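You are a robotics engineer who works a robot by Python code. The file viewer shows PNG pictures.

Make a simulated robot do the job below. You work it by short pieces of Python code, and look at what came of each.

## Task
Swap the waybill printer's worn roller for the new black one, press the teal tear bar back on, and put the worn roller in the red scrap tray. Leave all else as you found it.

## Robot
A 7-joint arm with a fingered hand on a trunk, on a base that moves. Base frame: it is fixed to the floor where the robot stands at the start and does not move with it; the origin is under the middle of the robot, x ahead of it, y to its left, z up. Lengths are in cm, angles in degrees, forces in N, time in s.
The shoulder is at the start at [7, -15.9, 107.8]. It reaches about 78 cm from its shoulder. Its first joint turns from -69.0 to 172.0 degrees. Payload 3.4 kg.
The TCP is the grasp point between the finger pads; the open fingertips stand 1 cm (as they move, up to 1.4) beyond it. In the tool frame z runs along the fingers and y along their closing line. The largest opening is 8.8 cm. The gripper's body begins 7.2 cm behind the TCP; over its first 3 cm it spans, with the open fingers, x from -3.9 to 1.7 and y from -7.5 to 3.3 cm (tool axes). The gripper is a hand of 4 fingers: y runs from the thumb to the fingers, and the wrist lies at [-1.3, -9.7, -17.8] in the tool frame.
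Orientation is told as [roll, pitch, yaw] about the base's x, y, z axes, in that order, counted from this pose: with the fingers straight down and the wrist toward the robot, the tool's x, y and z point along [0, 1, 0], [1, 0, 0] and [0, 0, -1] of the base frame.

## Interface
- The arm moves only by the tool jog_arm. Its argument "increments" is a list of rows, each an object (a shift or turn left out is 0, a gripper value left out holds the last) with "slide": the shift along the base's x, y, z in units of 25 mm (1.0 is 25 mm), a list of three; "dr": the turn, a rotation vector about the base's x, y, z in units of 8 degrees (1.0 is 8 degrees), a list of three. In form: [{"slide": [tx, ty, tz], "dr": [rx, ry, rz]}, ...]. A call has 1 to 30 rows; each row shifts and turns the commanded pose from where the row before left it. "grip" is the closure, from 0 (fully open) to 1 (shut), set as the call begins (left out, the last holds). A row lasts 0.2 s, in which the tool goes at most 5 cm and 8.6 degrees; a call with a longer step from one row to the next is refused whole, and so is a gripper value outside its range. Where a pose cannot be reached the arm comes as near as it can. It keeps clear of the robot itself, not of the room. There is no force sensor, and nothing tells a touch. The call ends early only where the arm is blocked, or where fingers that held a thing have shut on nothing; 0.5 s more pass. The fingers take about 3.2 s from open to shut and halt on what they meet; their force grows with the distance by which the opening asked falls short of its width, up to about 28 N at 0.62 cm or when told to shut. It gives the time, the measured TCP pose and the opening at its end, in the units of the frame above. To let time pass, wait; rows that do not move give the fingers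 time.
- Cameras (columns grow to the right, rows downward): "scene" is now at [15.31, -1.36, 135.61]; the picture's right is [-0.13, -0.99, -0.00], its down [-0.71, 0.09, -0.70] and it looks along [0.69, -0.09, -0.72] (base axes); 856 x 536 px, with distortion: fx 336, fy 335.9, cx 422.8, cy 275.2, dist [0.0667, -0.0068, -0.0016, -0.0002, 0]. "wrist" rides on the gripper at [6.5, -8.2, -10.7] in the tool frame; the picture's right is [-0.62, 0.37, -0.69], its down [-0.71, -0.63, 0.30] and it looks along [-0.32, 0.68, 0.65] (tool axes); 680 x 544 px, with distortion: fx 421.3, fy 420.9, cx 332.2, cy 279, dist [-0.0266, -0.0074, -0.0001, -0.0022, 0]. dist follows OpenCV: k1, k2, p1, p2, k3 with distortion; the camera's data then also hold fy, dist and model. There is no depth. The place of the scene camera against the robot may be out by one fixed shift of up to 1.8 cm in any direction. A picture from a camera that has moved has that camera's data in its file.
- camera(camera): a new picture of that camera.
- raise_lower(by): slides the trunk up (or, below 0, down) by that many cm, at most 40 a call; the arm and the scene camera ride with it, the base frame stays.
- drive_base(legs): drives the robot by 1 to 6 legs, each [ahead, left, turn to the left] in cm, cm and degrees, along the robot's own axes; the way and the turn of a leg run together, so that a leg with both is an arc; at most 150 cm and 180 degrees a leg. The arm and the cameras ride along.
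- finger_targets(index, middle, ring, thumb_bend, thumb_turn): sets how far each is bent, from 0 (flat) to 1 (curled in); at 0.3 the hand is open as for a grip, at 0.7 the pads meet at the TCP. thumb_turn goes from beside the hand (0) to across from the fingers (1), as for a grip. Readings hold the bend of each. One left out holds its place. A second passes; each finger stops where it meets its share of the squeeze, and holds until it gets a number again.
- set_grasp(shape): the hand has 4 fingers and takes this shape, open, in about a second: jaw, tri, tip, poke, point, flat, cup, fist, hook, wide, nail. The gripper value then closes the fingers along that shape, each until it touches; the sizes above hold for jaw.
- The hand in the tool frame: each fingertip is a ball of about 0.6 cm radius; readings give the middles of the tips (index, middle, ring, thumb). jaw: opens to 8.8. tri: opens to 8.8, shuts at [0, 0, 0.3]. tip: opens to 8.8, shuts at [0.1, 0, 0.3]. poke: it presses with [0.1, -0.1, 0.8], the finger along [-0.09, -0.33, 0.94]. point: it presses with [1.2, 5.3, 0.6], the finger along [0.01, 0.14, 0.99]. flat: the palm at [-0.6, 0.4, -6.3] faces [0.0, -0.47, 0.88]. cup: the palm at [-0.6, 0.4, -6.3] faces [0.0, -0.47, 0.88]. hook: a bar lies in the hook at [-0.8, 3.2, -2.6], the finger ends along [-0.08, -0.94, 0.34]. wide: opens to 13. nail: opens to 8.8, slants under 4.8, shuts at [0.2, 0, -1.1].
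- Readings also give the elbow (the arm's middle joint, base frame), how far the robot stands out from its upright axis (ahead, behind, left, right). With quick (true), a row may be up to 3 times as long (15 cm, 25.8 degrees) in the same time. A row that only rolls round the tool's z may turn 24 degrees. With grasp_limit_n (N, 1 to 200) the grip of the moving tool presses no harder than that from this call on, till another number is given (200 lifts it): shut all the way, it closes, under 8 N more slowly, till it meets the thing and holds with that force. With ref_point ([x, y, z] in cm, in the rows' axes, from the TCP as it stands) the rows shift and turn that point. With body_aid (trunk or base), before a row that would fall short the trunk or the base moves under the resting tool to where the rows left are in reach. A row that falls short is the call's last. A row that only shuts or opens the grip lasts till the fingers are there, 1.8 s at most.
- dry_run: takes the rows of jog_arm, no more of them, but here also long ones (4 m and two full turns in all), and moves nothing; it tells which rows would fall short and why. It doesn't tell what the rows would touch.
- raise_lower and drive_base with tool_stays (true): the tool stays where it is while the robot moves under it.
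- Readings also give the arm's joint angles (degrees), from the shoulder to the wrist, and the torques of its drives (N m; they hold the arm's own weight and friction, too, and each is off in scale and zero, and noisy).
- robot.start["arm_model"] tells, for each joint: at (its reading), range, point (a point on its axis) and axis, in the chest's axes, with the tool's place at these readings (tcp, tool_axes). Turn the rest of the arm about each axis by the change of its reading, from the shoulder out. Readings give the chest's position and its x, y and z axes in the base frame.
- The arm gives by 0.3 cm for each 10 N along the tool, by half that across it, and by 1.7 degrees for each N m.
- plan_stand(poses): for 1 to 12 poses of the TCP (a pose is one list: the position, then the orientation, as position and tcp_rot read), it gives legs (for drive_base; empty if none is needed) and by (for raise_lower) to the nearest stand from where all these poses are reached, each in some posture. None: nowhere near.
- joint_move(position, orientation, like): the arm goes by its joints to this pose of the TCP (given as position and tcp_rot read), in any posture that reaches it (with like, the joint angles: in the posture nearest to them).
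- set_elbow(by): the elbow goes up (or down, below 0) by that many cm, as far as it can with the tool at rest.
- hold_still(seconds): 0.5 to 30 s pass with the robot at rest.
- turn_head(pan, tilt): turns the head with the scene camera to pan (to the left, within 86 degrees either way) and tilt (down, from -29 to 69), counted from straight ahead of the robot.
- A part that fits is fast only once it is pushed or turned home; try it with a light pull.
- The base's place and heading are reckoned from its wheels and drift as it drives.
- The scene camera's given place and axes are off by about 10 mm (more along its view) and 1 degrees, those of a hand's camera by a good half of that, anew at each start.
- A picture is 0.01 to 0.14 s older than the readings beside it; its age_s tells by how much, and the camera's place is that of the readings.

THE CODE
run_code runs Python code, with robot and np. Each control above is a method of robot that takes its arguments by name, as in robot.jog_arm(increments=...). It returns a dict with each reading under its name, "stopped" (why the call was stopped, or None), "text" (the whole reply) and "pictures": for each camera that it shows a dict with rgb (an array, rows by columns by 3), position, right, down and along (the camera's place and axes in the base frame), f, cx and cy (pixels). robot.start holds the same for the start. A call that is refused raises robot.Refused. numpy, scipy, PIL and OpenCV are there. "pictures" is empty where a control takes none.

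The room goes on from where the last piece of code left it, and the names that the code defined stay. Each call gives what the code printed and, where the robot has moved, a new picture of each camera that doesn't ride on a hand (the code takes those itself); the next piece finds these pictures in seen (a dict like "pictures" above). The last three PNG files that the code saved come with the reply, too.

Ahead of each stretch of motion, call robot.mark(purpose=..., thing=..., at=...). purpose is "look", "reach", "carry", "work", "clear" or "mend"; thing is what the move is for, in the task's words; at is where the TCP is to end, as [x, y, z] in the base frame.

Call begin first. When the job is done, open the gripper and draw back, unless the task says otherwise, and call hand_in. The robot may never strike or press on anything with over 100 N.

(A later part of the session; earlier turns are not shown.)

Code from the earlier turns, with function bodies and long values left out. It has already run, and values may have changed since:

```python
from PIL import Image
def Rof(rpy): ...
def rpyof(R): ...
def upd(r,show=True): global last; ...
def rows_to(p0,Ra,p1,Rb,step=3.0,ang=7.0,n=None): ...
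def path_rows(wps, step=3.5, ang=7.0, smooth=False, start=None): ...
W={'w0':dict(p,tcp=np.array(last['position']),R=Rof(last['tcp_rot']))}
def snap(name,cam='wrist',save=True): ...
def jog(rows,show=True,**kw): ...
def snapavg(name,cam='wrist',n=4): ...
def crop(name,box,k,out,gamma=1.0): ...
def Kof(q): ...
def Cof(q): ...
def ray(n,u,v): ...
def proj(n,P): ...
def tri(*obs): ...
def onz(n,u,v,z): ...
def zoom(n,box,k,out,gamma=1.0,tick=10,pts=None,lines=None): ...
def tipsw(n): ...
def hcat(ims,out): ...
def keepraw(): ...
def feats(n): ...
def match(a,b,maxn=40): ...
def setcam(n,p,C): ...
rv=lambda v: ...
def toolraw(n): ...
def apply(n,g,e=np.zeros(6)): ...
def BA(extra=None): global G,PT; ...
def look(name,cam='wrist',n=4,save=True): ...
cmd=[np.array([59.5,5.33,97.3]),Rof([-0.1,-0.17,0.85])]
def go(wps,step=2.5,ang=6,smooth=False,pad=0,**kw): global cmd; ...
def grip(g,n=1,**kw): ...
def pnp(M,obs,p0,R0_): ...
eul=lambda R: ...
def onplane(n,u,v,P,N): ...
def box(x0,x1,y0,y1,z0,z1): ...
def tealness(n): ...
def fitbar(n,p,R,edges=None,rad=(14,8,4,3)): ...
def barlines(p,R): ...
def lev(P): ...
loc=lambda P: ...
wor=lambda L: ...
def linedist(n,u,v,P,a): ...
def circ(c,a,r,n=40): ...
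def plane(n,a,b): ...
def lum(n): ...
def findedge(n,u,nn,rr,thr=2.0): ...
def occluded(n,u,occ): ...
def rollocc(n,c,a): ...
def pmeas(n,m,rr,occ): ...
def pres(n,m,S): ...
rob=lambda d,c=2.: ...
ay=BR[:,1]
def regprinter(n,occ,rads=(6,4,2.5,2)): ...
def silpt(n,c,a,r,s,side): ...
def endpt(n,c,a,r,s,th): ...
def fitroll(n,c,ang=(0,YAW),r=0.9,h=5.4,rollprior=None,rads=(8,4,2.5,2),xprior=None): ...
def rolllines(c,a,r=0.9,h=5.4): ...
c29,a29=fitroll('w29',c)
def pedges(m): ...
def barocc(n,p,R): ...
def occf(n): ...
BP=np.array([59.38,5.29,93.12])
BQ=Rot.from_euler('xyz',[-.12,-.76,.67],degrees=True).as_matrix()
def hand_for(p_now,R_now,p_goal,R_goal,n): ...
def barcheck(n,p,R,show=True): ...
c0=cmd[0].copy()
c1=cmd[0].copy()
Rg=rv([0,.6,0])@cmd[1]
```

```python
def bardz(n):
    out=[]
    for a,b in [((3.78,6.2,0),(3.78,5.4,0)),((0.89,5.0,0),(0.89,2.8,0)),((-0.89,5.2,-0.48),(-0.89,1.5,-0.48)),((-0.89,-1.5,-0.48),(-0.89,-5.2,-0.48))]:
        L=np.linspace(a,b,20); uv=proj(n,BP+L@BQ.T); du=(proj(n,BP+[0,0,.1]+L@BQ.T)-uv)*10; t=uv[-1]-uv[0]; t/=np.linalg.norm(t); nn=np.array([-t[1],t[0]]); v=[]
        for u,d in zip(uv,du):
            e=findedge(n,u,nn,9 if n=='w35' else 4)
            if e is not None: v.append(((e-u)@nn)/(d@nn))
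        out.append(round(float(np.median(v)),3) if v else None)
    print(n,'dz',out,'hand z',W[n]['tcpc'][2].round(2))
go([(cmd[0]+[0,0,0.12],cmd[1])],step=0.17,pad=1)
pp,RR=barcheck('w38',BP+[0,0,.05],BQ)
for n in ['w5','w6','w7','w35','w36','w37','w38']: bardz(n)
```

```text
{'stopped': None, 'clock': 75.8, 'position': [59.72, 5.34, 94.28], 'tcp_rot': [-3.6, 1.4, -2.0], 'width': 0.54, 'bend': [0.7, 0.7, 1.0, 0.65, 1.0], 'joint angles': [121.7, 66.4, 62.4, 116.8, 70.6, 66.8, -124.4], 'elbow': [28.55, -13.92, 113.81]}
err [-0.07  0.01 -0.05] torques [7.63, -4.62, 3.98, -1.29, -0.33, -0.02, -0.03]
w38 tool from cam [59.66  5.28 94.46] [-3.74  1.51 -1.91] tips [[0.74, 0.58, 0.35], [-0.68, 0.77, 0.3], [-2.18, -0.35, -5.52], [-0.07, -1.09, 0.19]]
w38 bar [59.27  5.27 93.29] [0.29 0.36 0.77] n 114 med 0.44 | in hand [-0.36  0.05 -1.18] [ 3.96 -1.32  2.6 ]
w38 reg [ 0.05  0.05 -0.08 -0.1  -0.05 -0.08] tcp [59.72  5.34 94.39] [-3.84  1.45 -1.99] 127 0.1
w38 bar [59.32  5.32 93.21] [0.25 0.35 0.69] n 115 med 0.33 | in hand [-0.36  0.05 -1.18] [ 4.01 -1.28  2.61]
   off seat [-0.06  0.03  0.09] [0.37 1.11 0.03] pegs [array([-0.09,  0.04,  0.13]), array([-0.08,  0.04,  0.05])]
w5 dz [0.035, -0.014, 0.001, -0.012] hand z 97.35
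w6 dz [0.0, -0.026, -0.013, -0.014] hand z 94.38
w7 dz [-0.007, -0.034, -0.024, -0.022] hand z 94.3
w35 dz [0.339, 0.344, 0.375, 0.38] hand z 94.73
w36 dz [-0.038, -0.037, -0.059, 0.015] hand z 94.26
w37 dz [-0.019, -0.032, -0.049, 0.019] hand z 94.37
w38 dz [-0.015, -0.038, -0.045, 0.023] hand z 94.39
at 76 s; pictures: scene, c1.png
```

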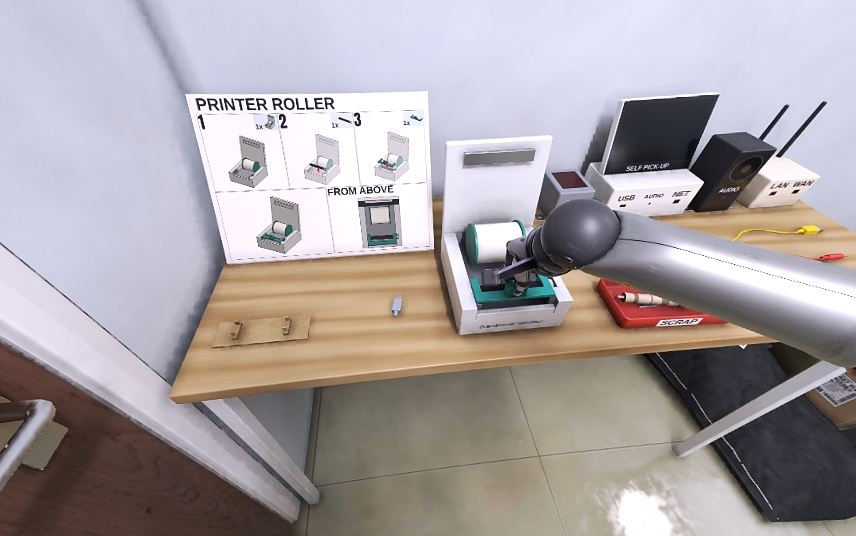

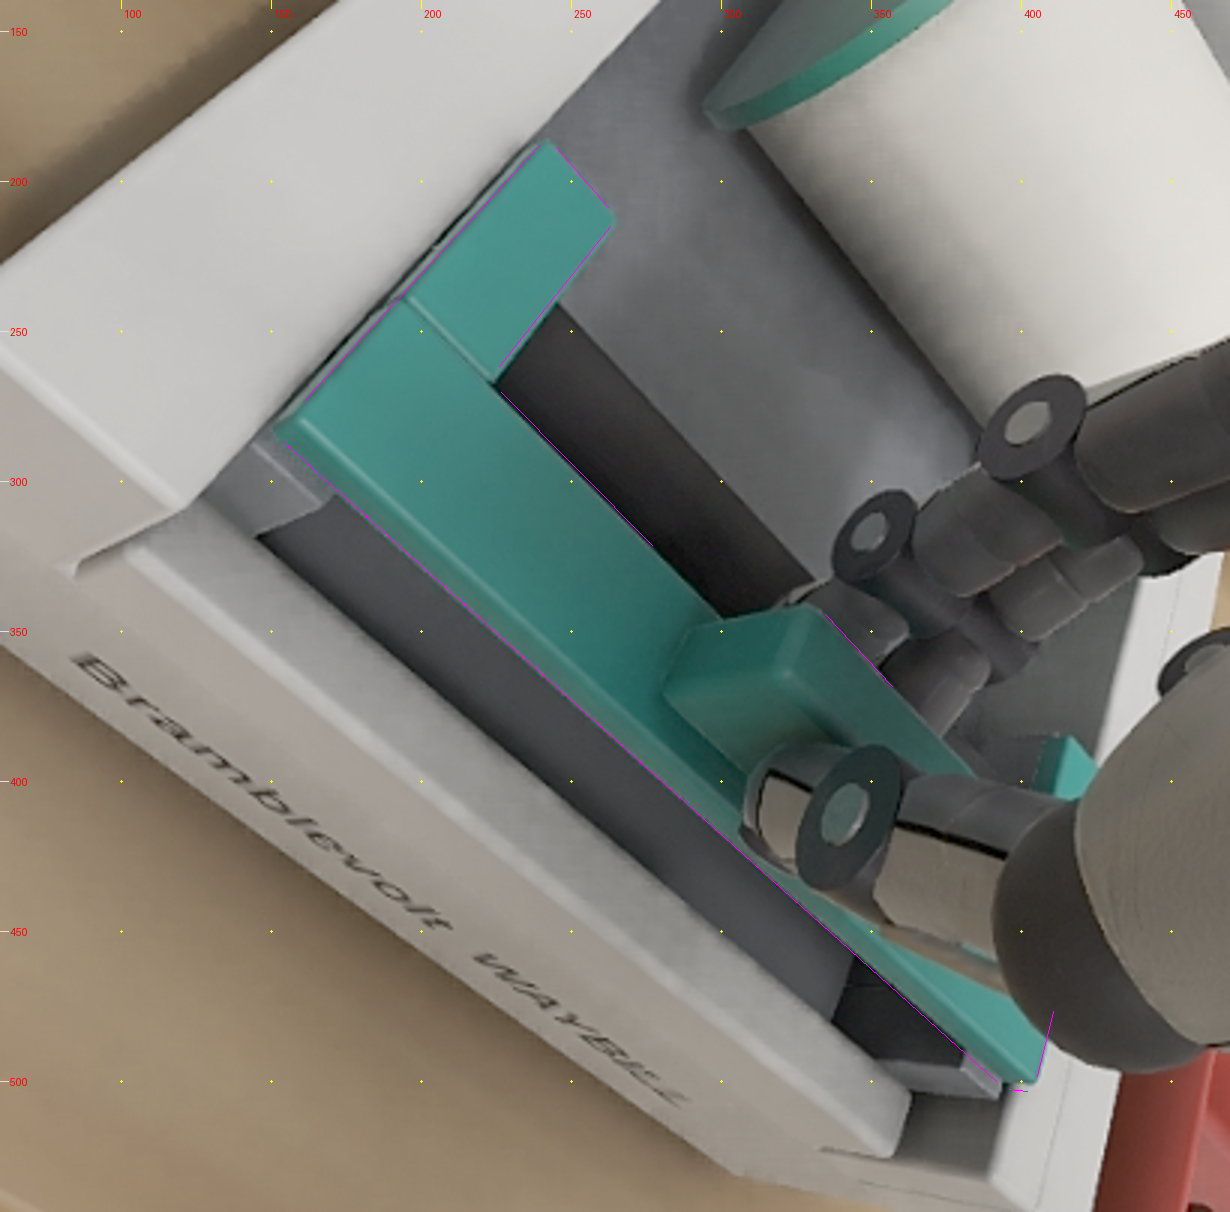

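```python
robot.mark(purpose='clear',thing='teal tear bar',at=[48,-3,104])
go([(cmd[0]-[0,0,0.12],cmd[1])],step=0.17,pad=4,grip=0.62)
go([([59.5,5.3,98],[-2,1,-1]),([55,2.5,102],[0,0,0]),([48,-3,104],[0,0,0])],step=2.0,smooth=True,grip=0.0)
look('w39',save=False); look('s15','scene',save=False)
regprinter('w39',lambda n:barocc(n,BP,BQ)+rollocc(n,c29,ay)[:1]); bardz('w39')
hcat([zoom('w3',(0,20,300,310),3,'c1.png',0.6,tick=1000),zoom('w39',(0,40,330,350),3,'c1.png',0.6,tick=1000)],'c1.png')
hcat([zoom('s2',(450,255,580,335),6,'c2.png',1,tick=1000),zoom('s15',(450,255,580,335),6,'c2.png',1,tick=1000)],'c2.png')
Image.fromarray(W['w39']['rgb']).save('w39.png')
```

```text
{'stopped': None, 'clock': 77.2, 'position': [59.74, 5.36, 94.25], 'tcp_rot': [-3.6, 1.4, -2.0], 'width': 3.29, 'bend': [0.54, 0.55, 0.96, 0.54, 1.0], 'joint angles': [121.7, 66.3, 62.3, 116.7, 70.5, 66.7, -124.4], 'elbow': [28.65, -13.66, 113.92]}
err [-0.05  0.03  0.04] torques [6.72, -5.07, 3.73, -1.61, -0.35, -0.23, 0.02]
{'stopped': None, 'clock': 79.8, 'position': [47.77, -3.19, 103.96], 'tcp_rot': [0.2, -0.1, 0.1], 'width': 8.17, 'bend': [0.32, 0.3, 0.95, 0.34, 0.98], 'joint angles': [140.8, 96.8, 72.9, 128.6, 86.5, 88.3, -147.6], 'elbow': [16.61, -17.67, 106.76]}
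err [-0.23 -0.19 -0.04] torques [3.25, -8.98, 3.04, -1.22, -0.17, -0.35, -0.01]
w39 tool from cam [ 47.94  -3.11 104.1 ] [ 0.13 -0.01  0.18] tips [[0.74, 4.68, 0.38], [-0.7, 5.04, 0.4], [-2.06, -0.62, -4.62], [0.08, -4.98, 0.07]]
w39 reg [ 0.06  0.11 -0.09 -0.03 -0.1  -0.04] tcp [ 48.    -3.   104.01] [ 0.1  -0.1   0.14] 115 0.1
w39 dz [-0.03, -0.055, -0.031, -0.017] hand z 104.01
at 84 s; pictures: scene, c1.png, c2.png, w39.png
```

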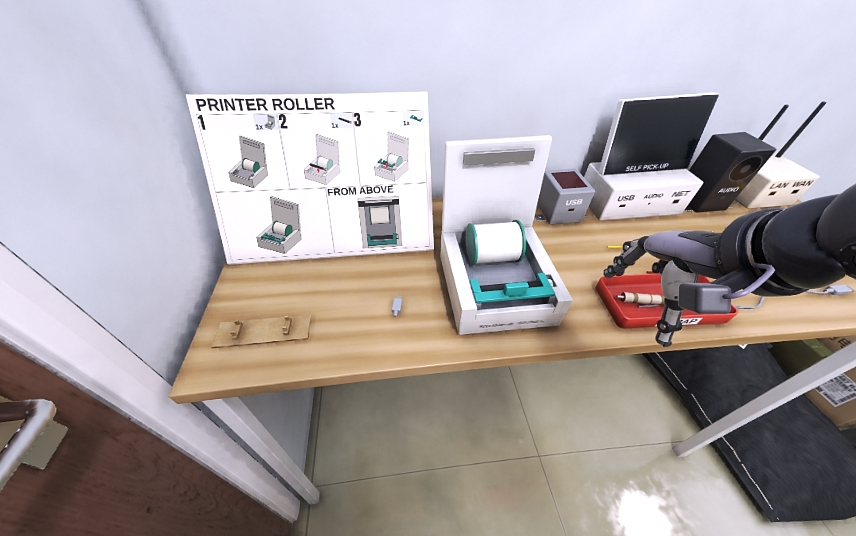

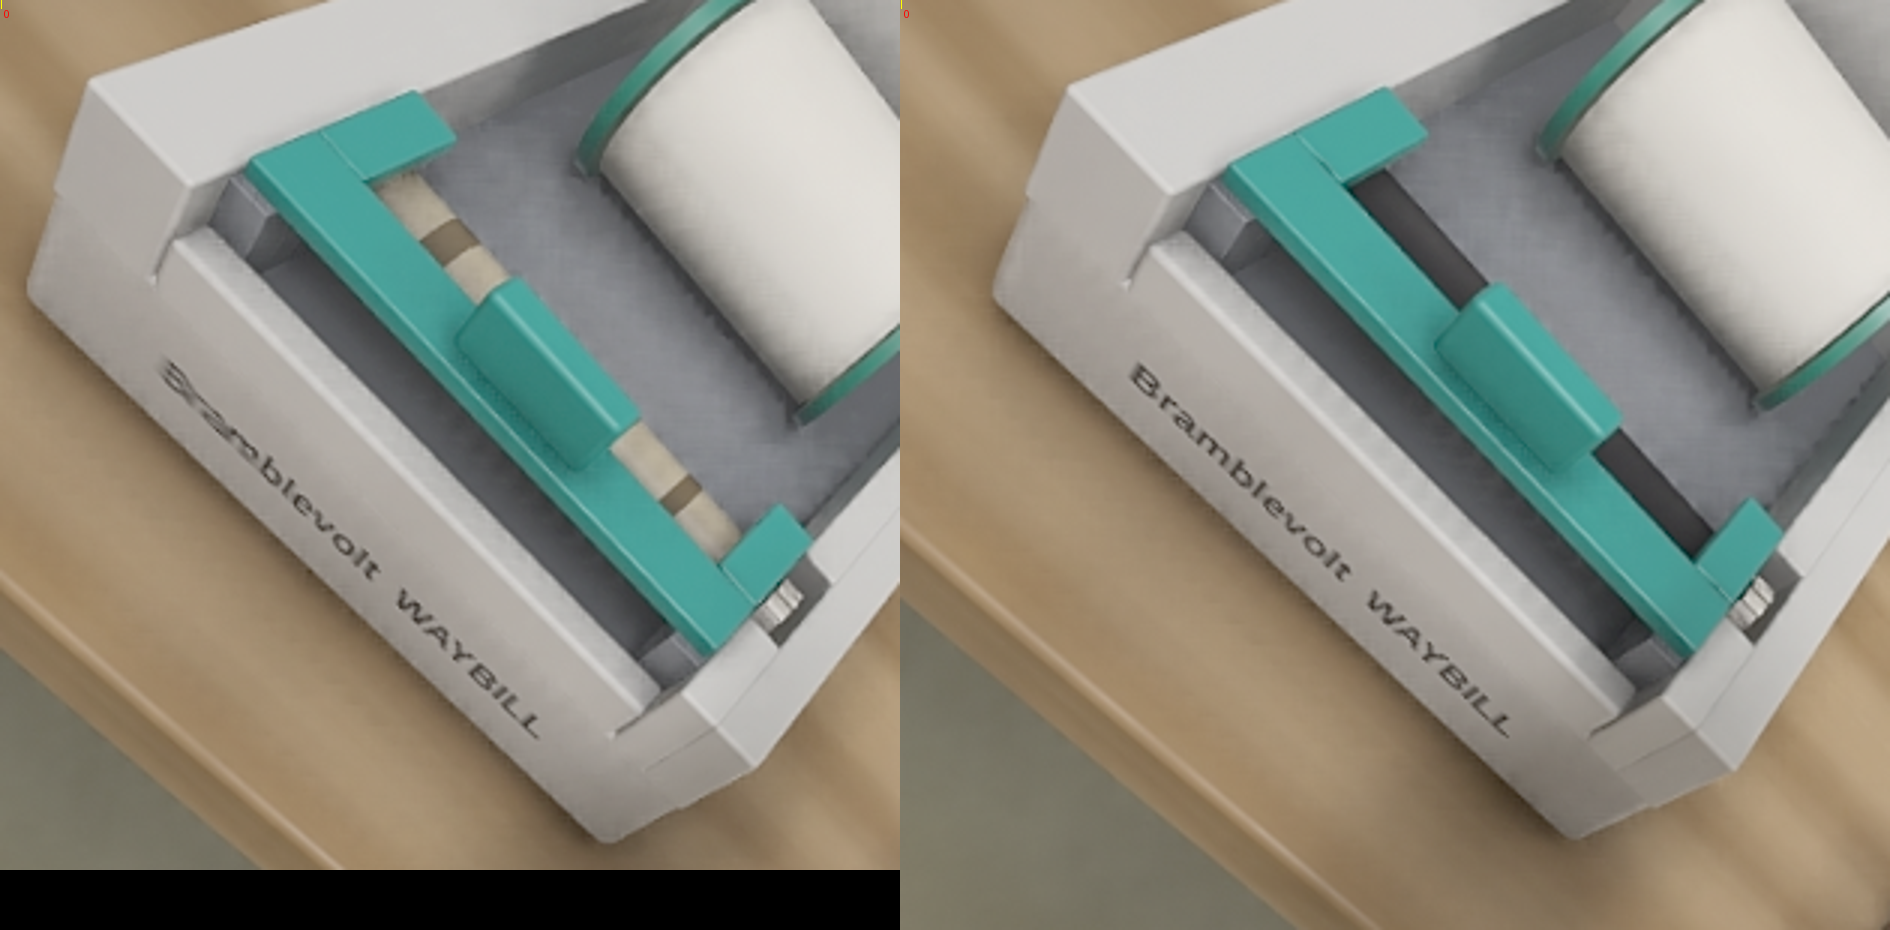

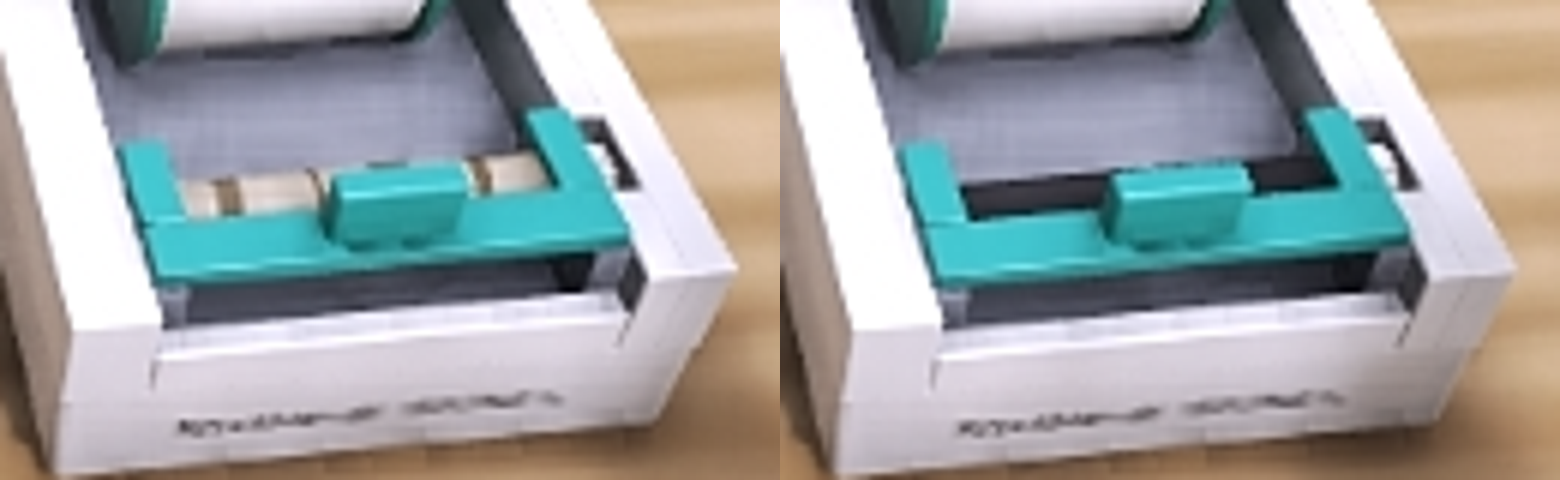

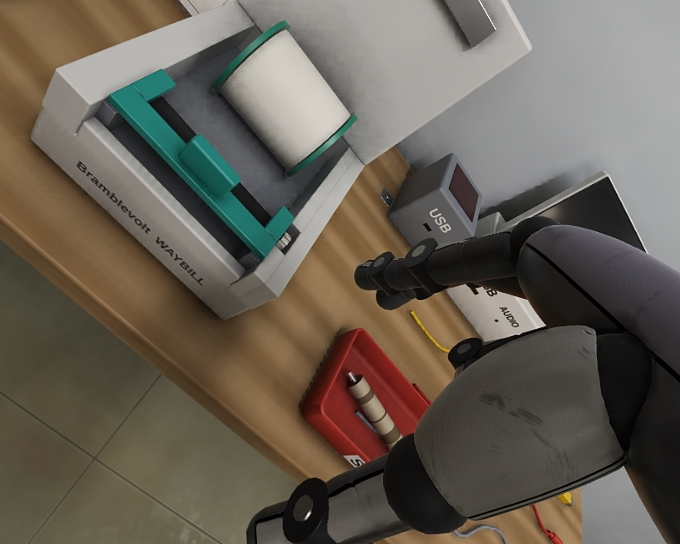

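Request:
hand_in()

```text
Handed in.
```

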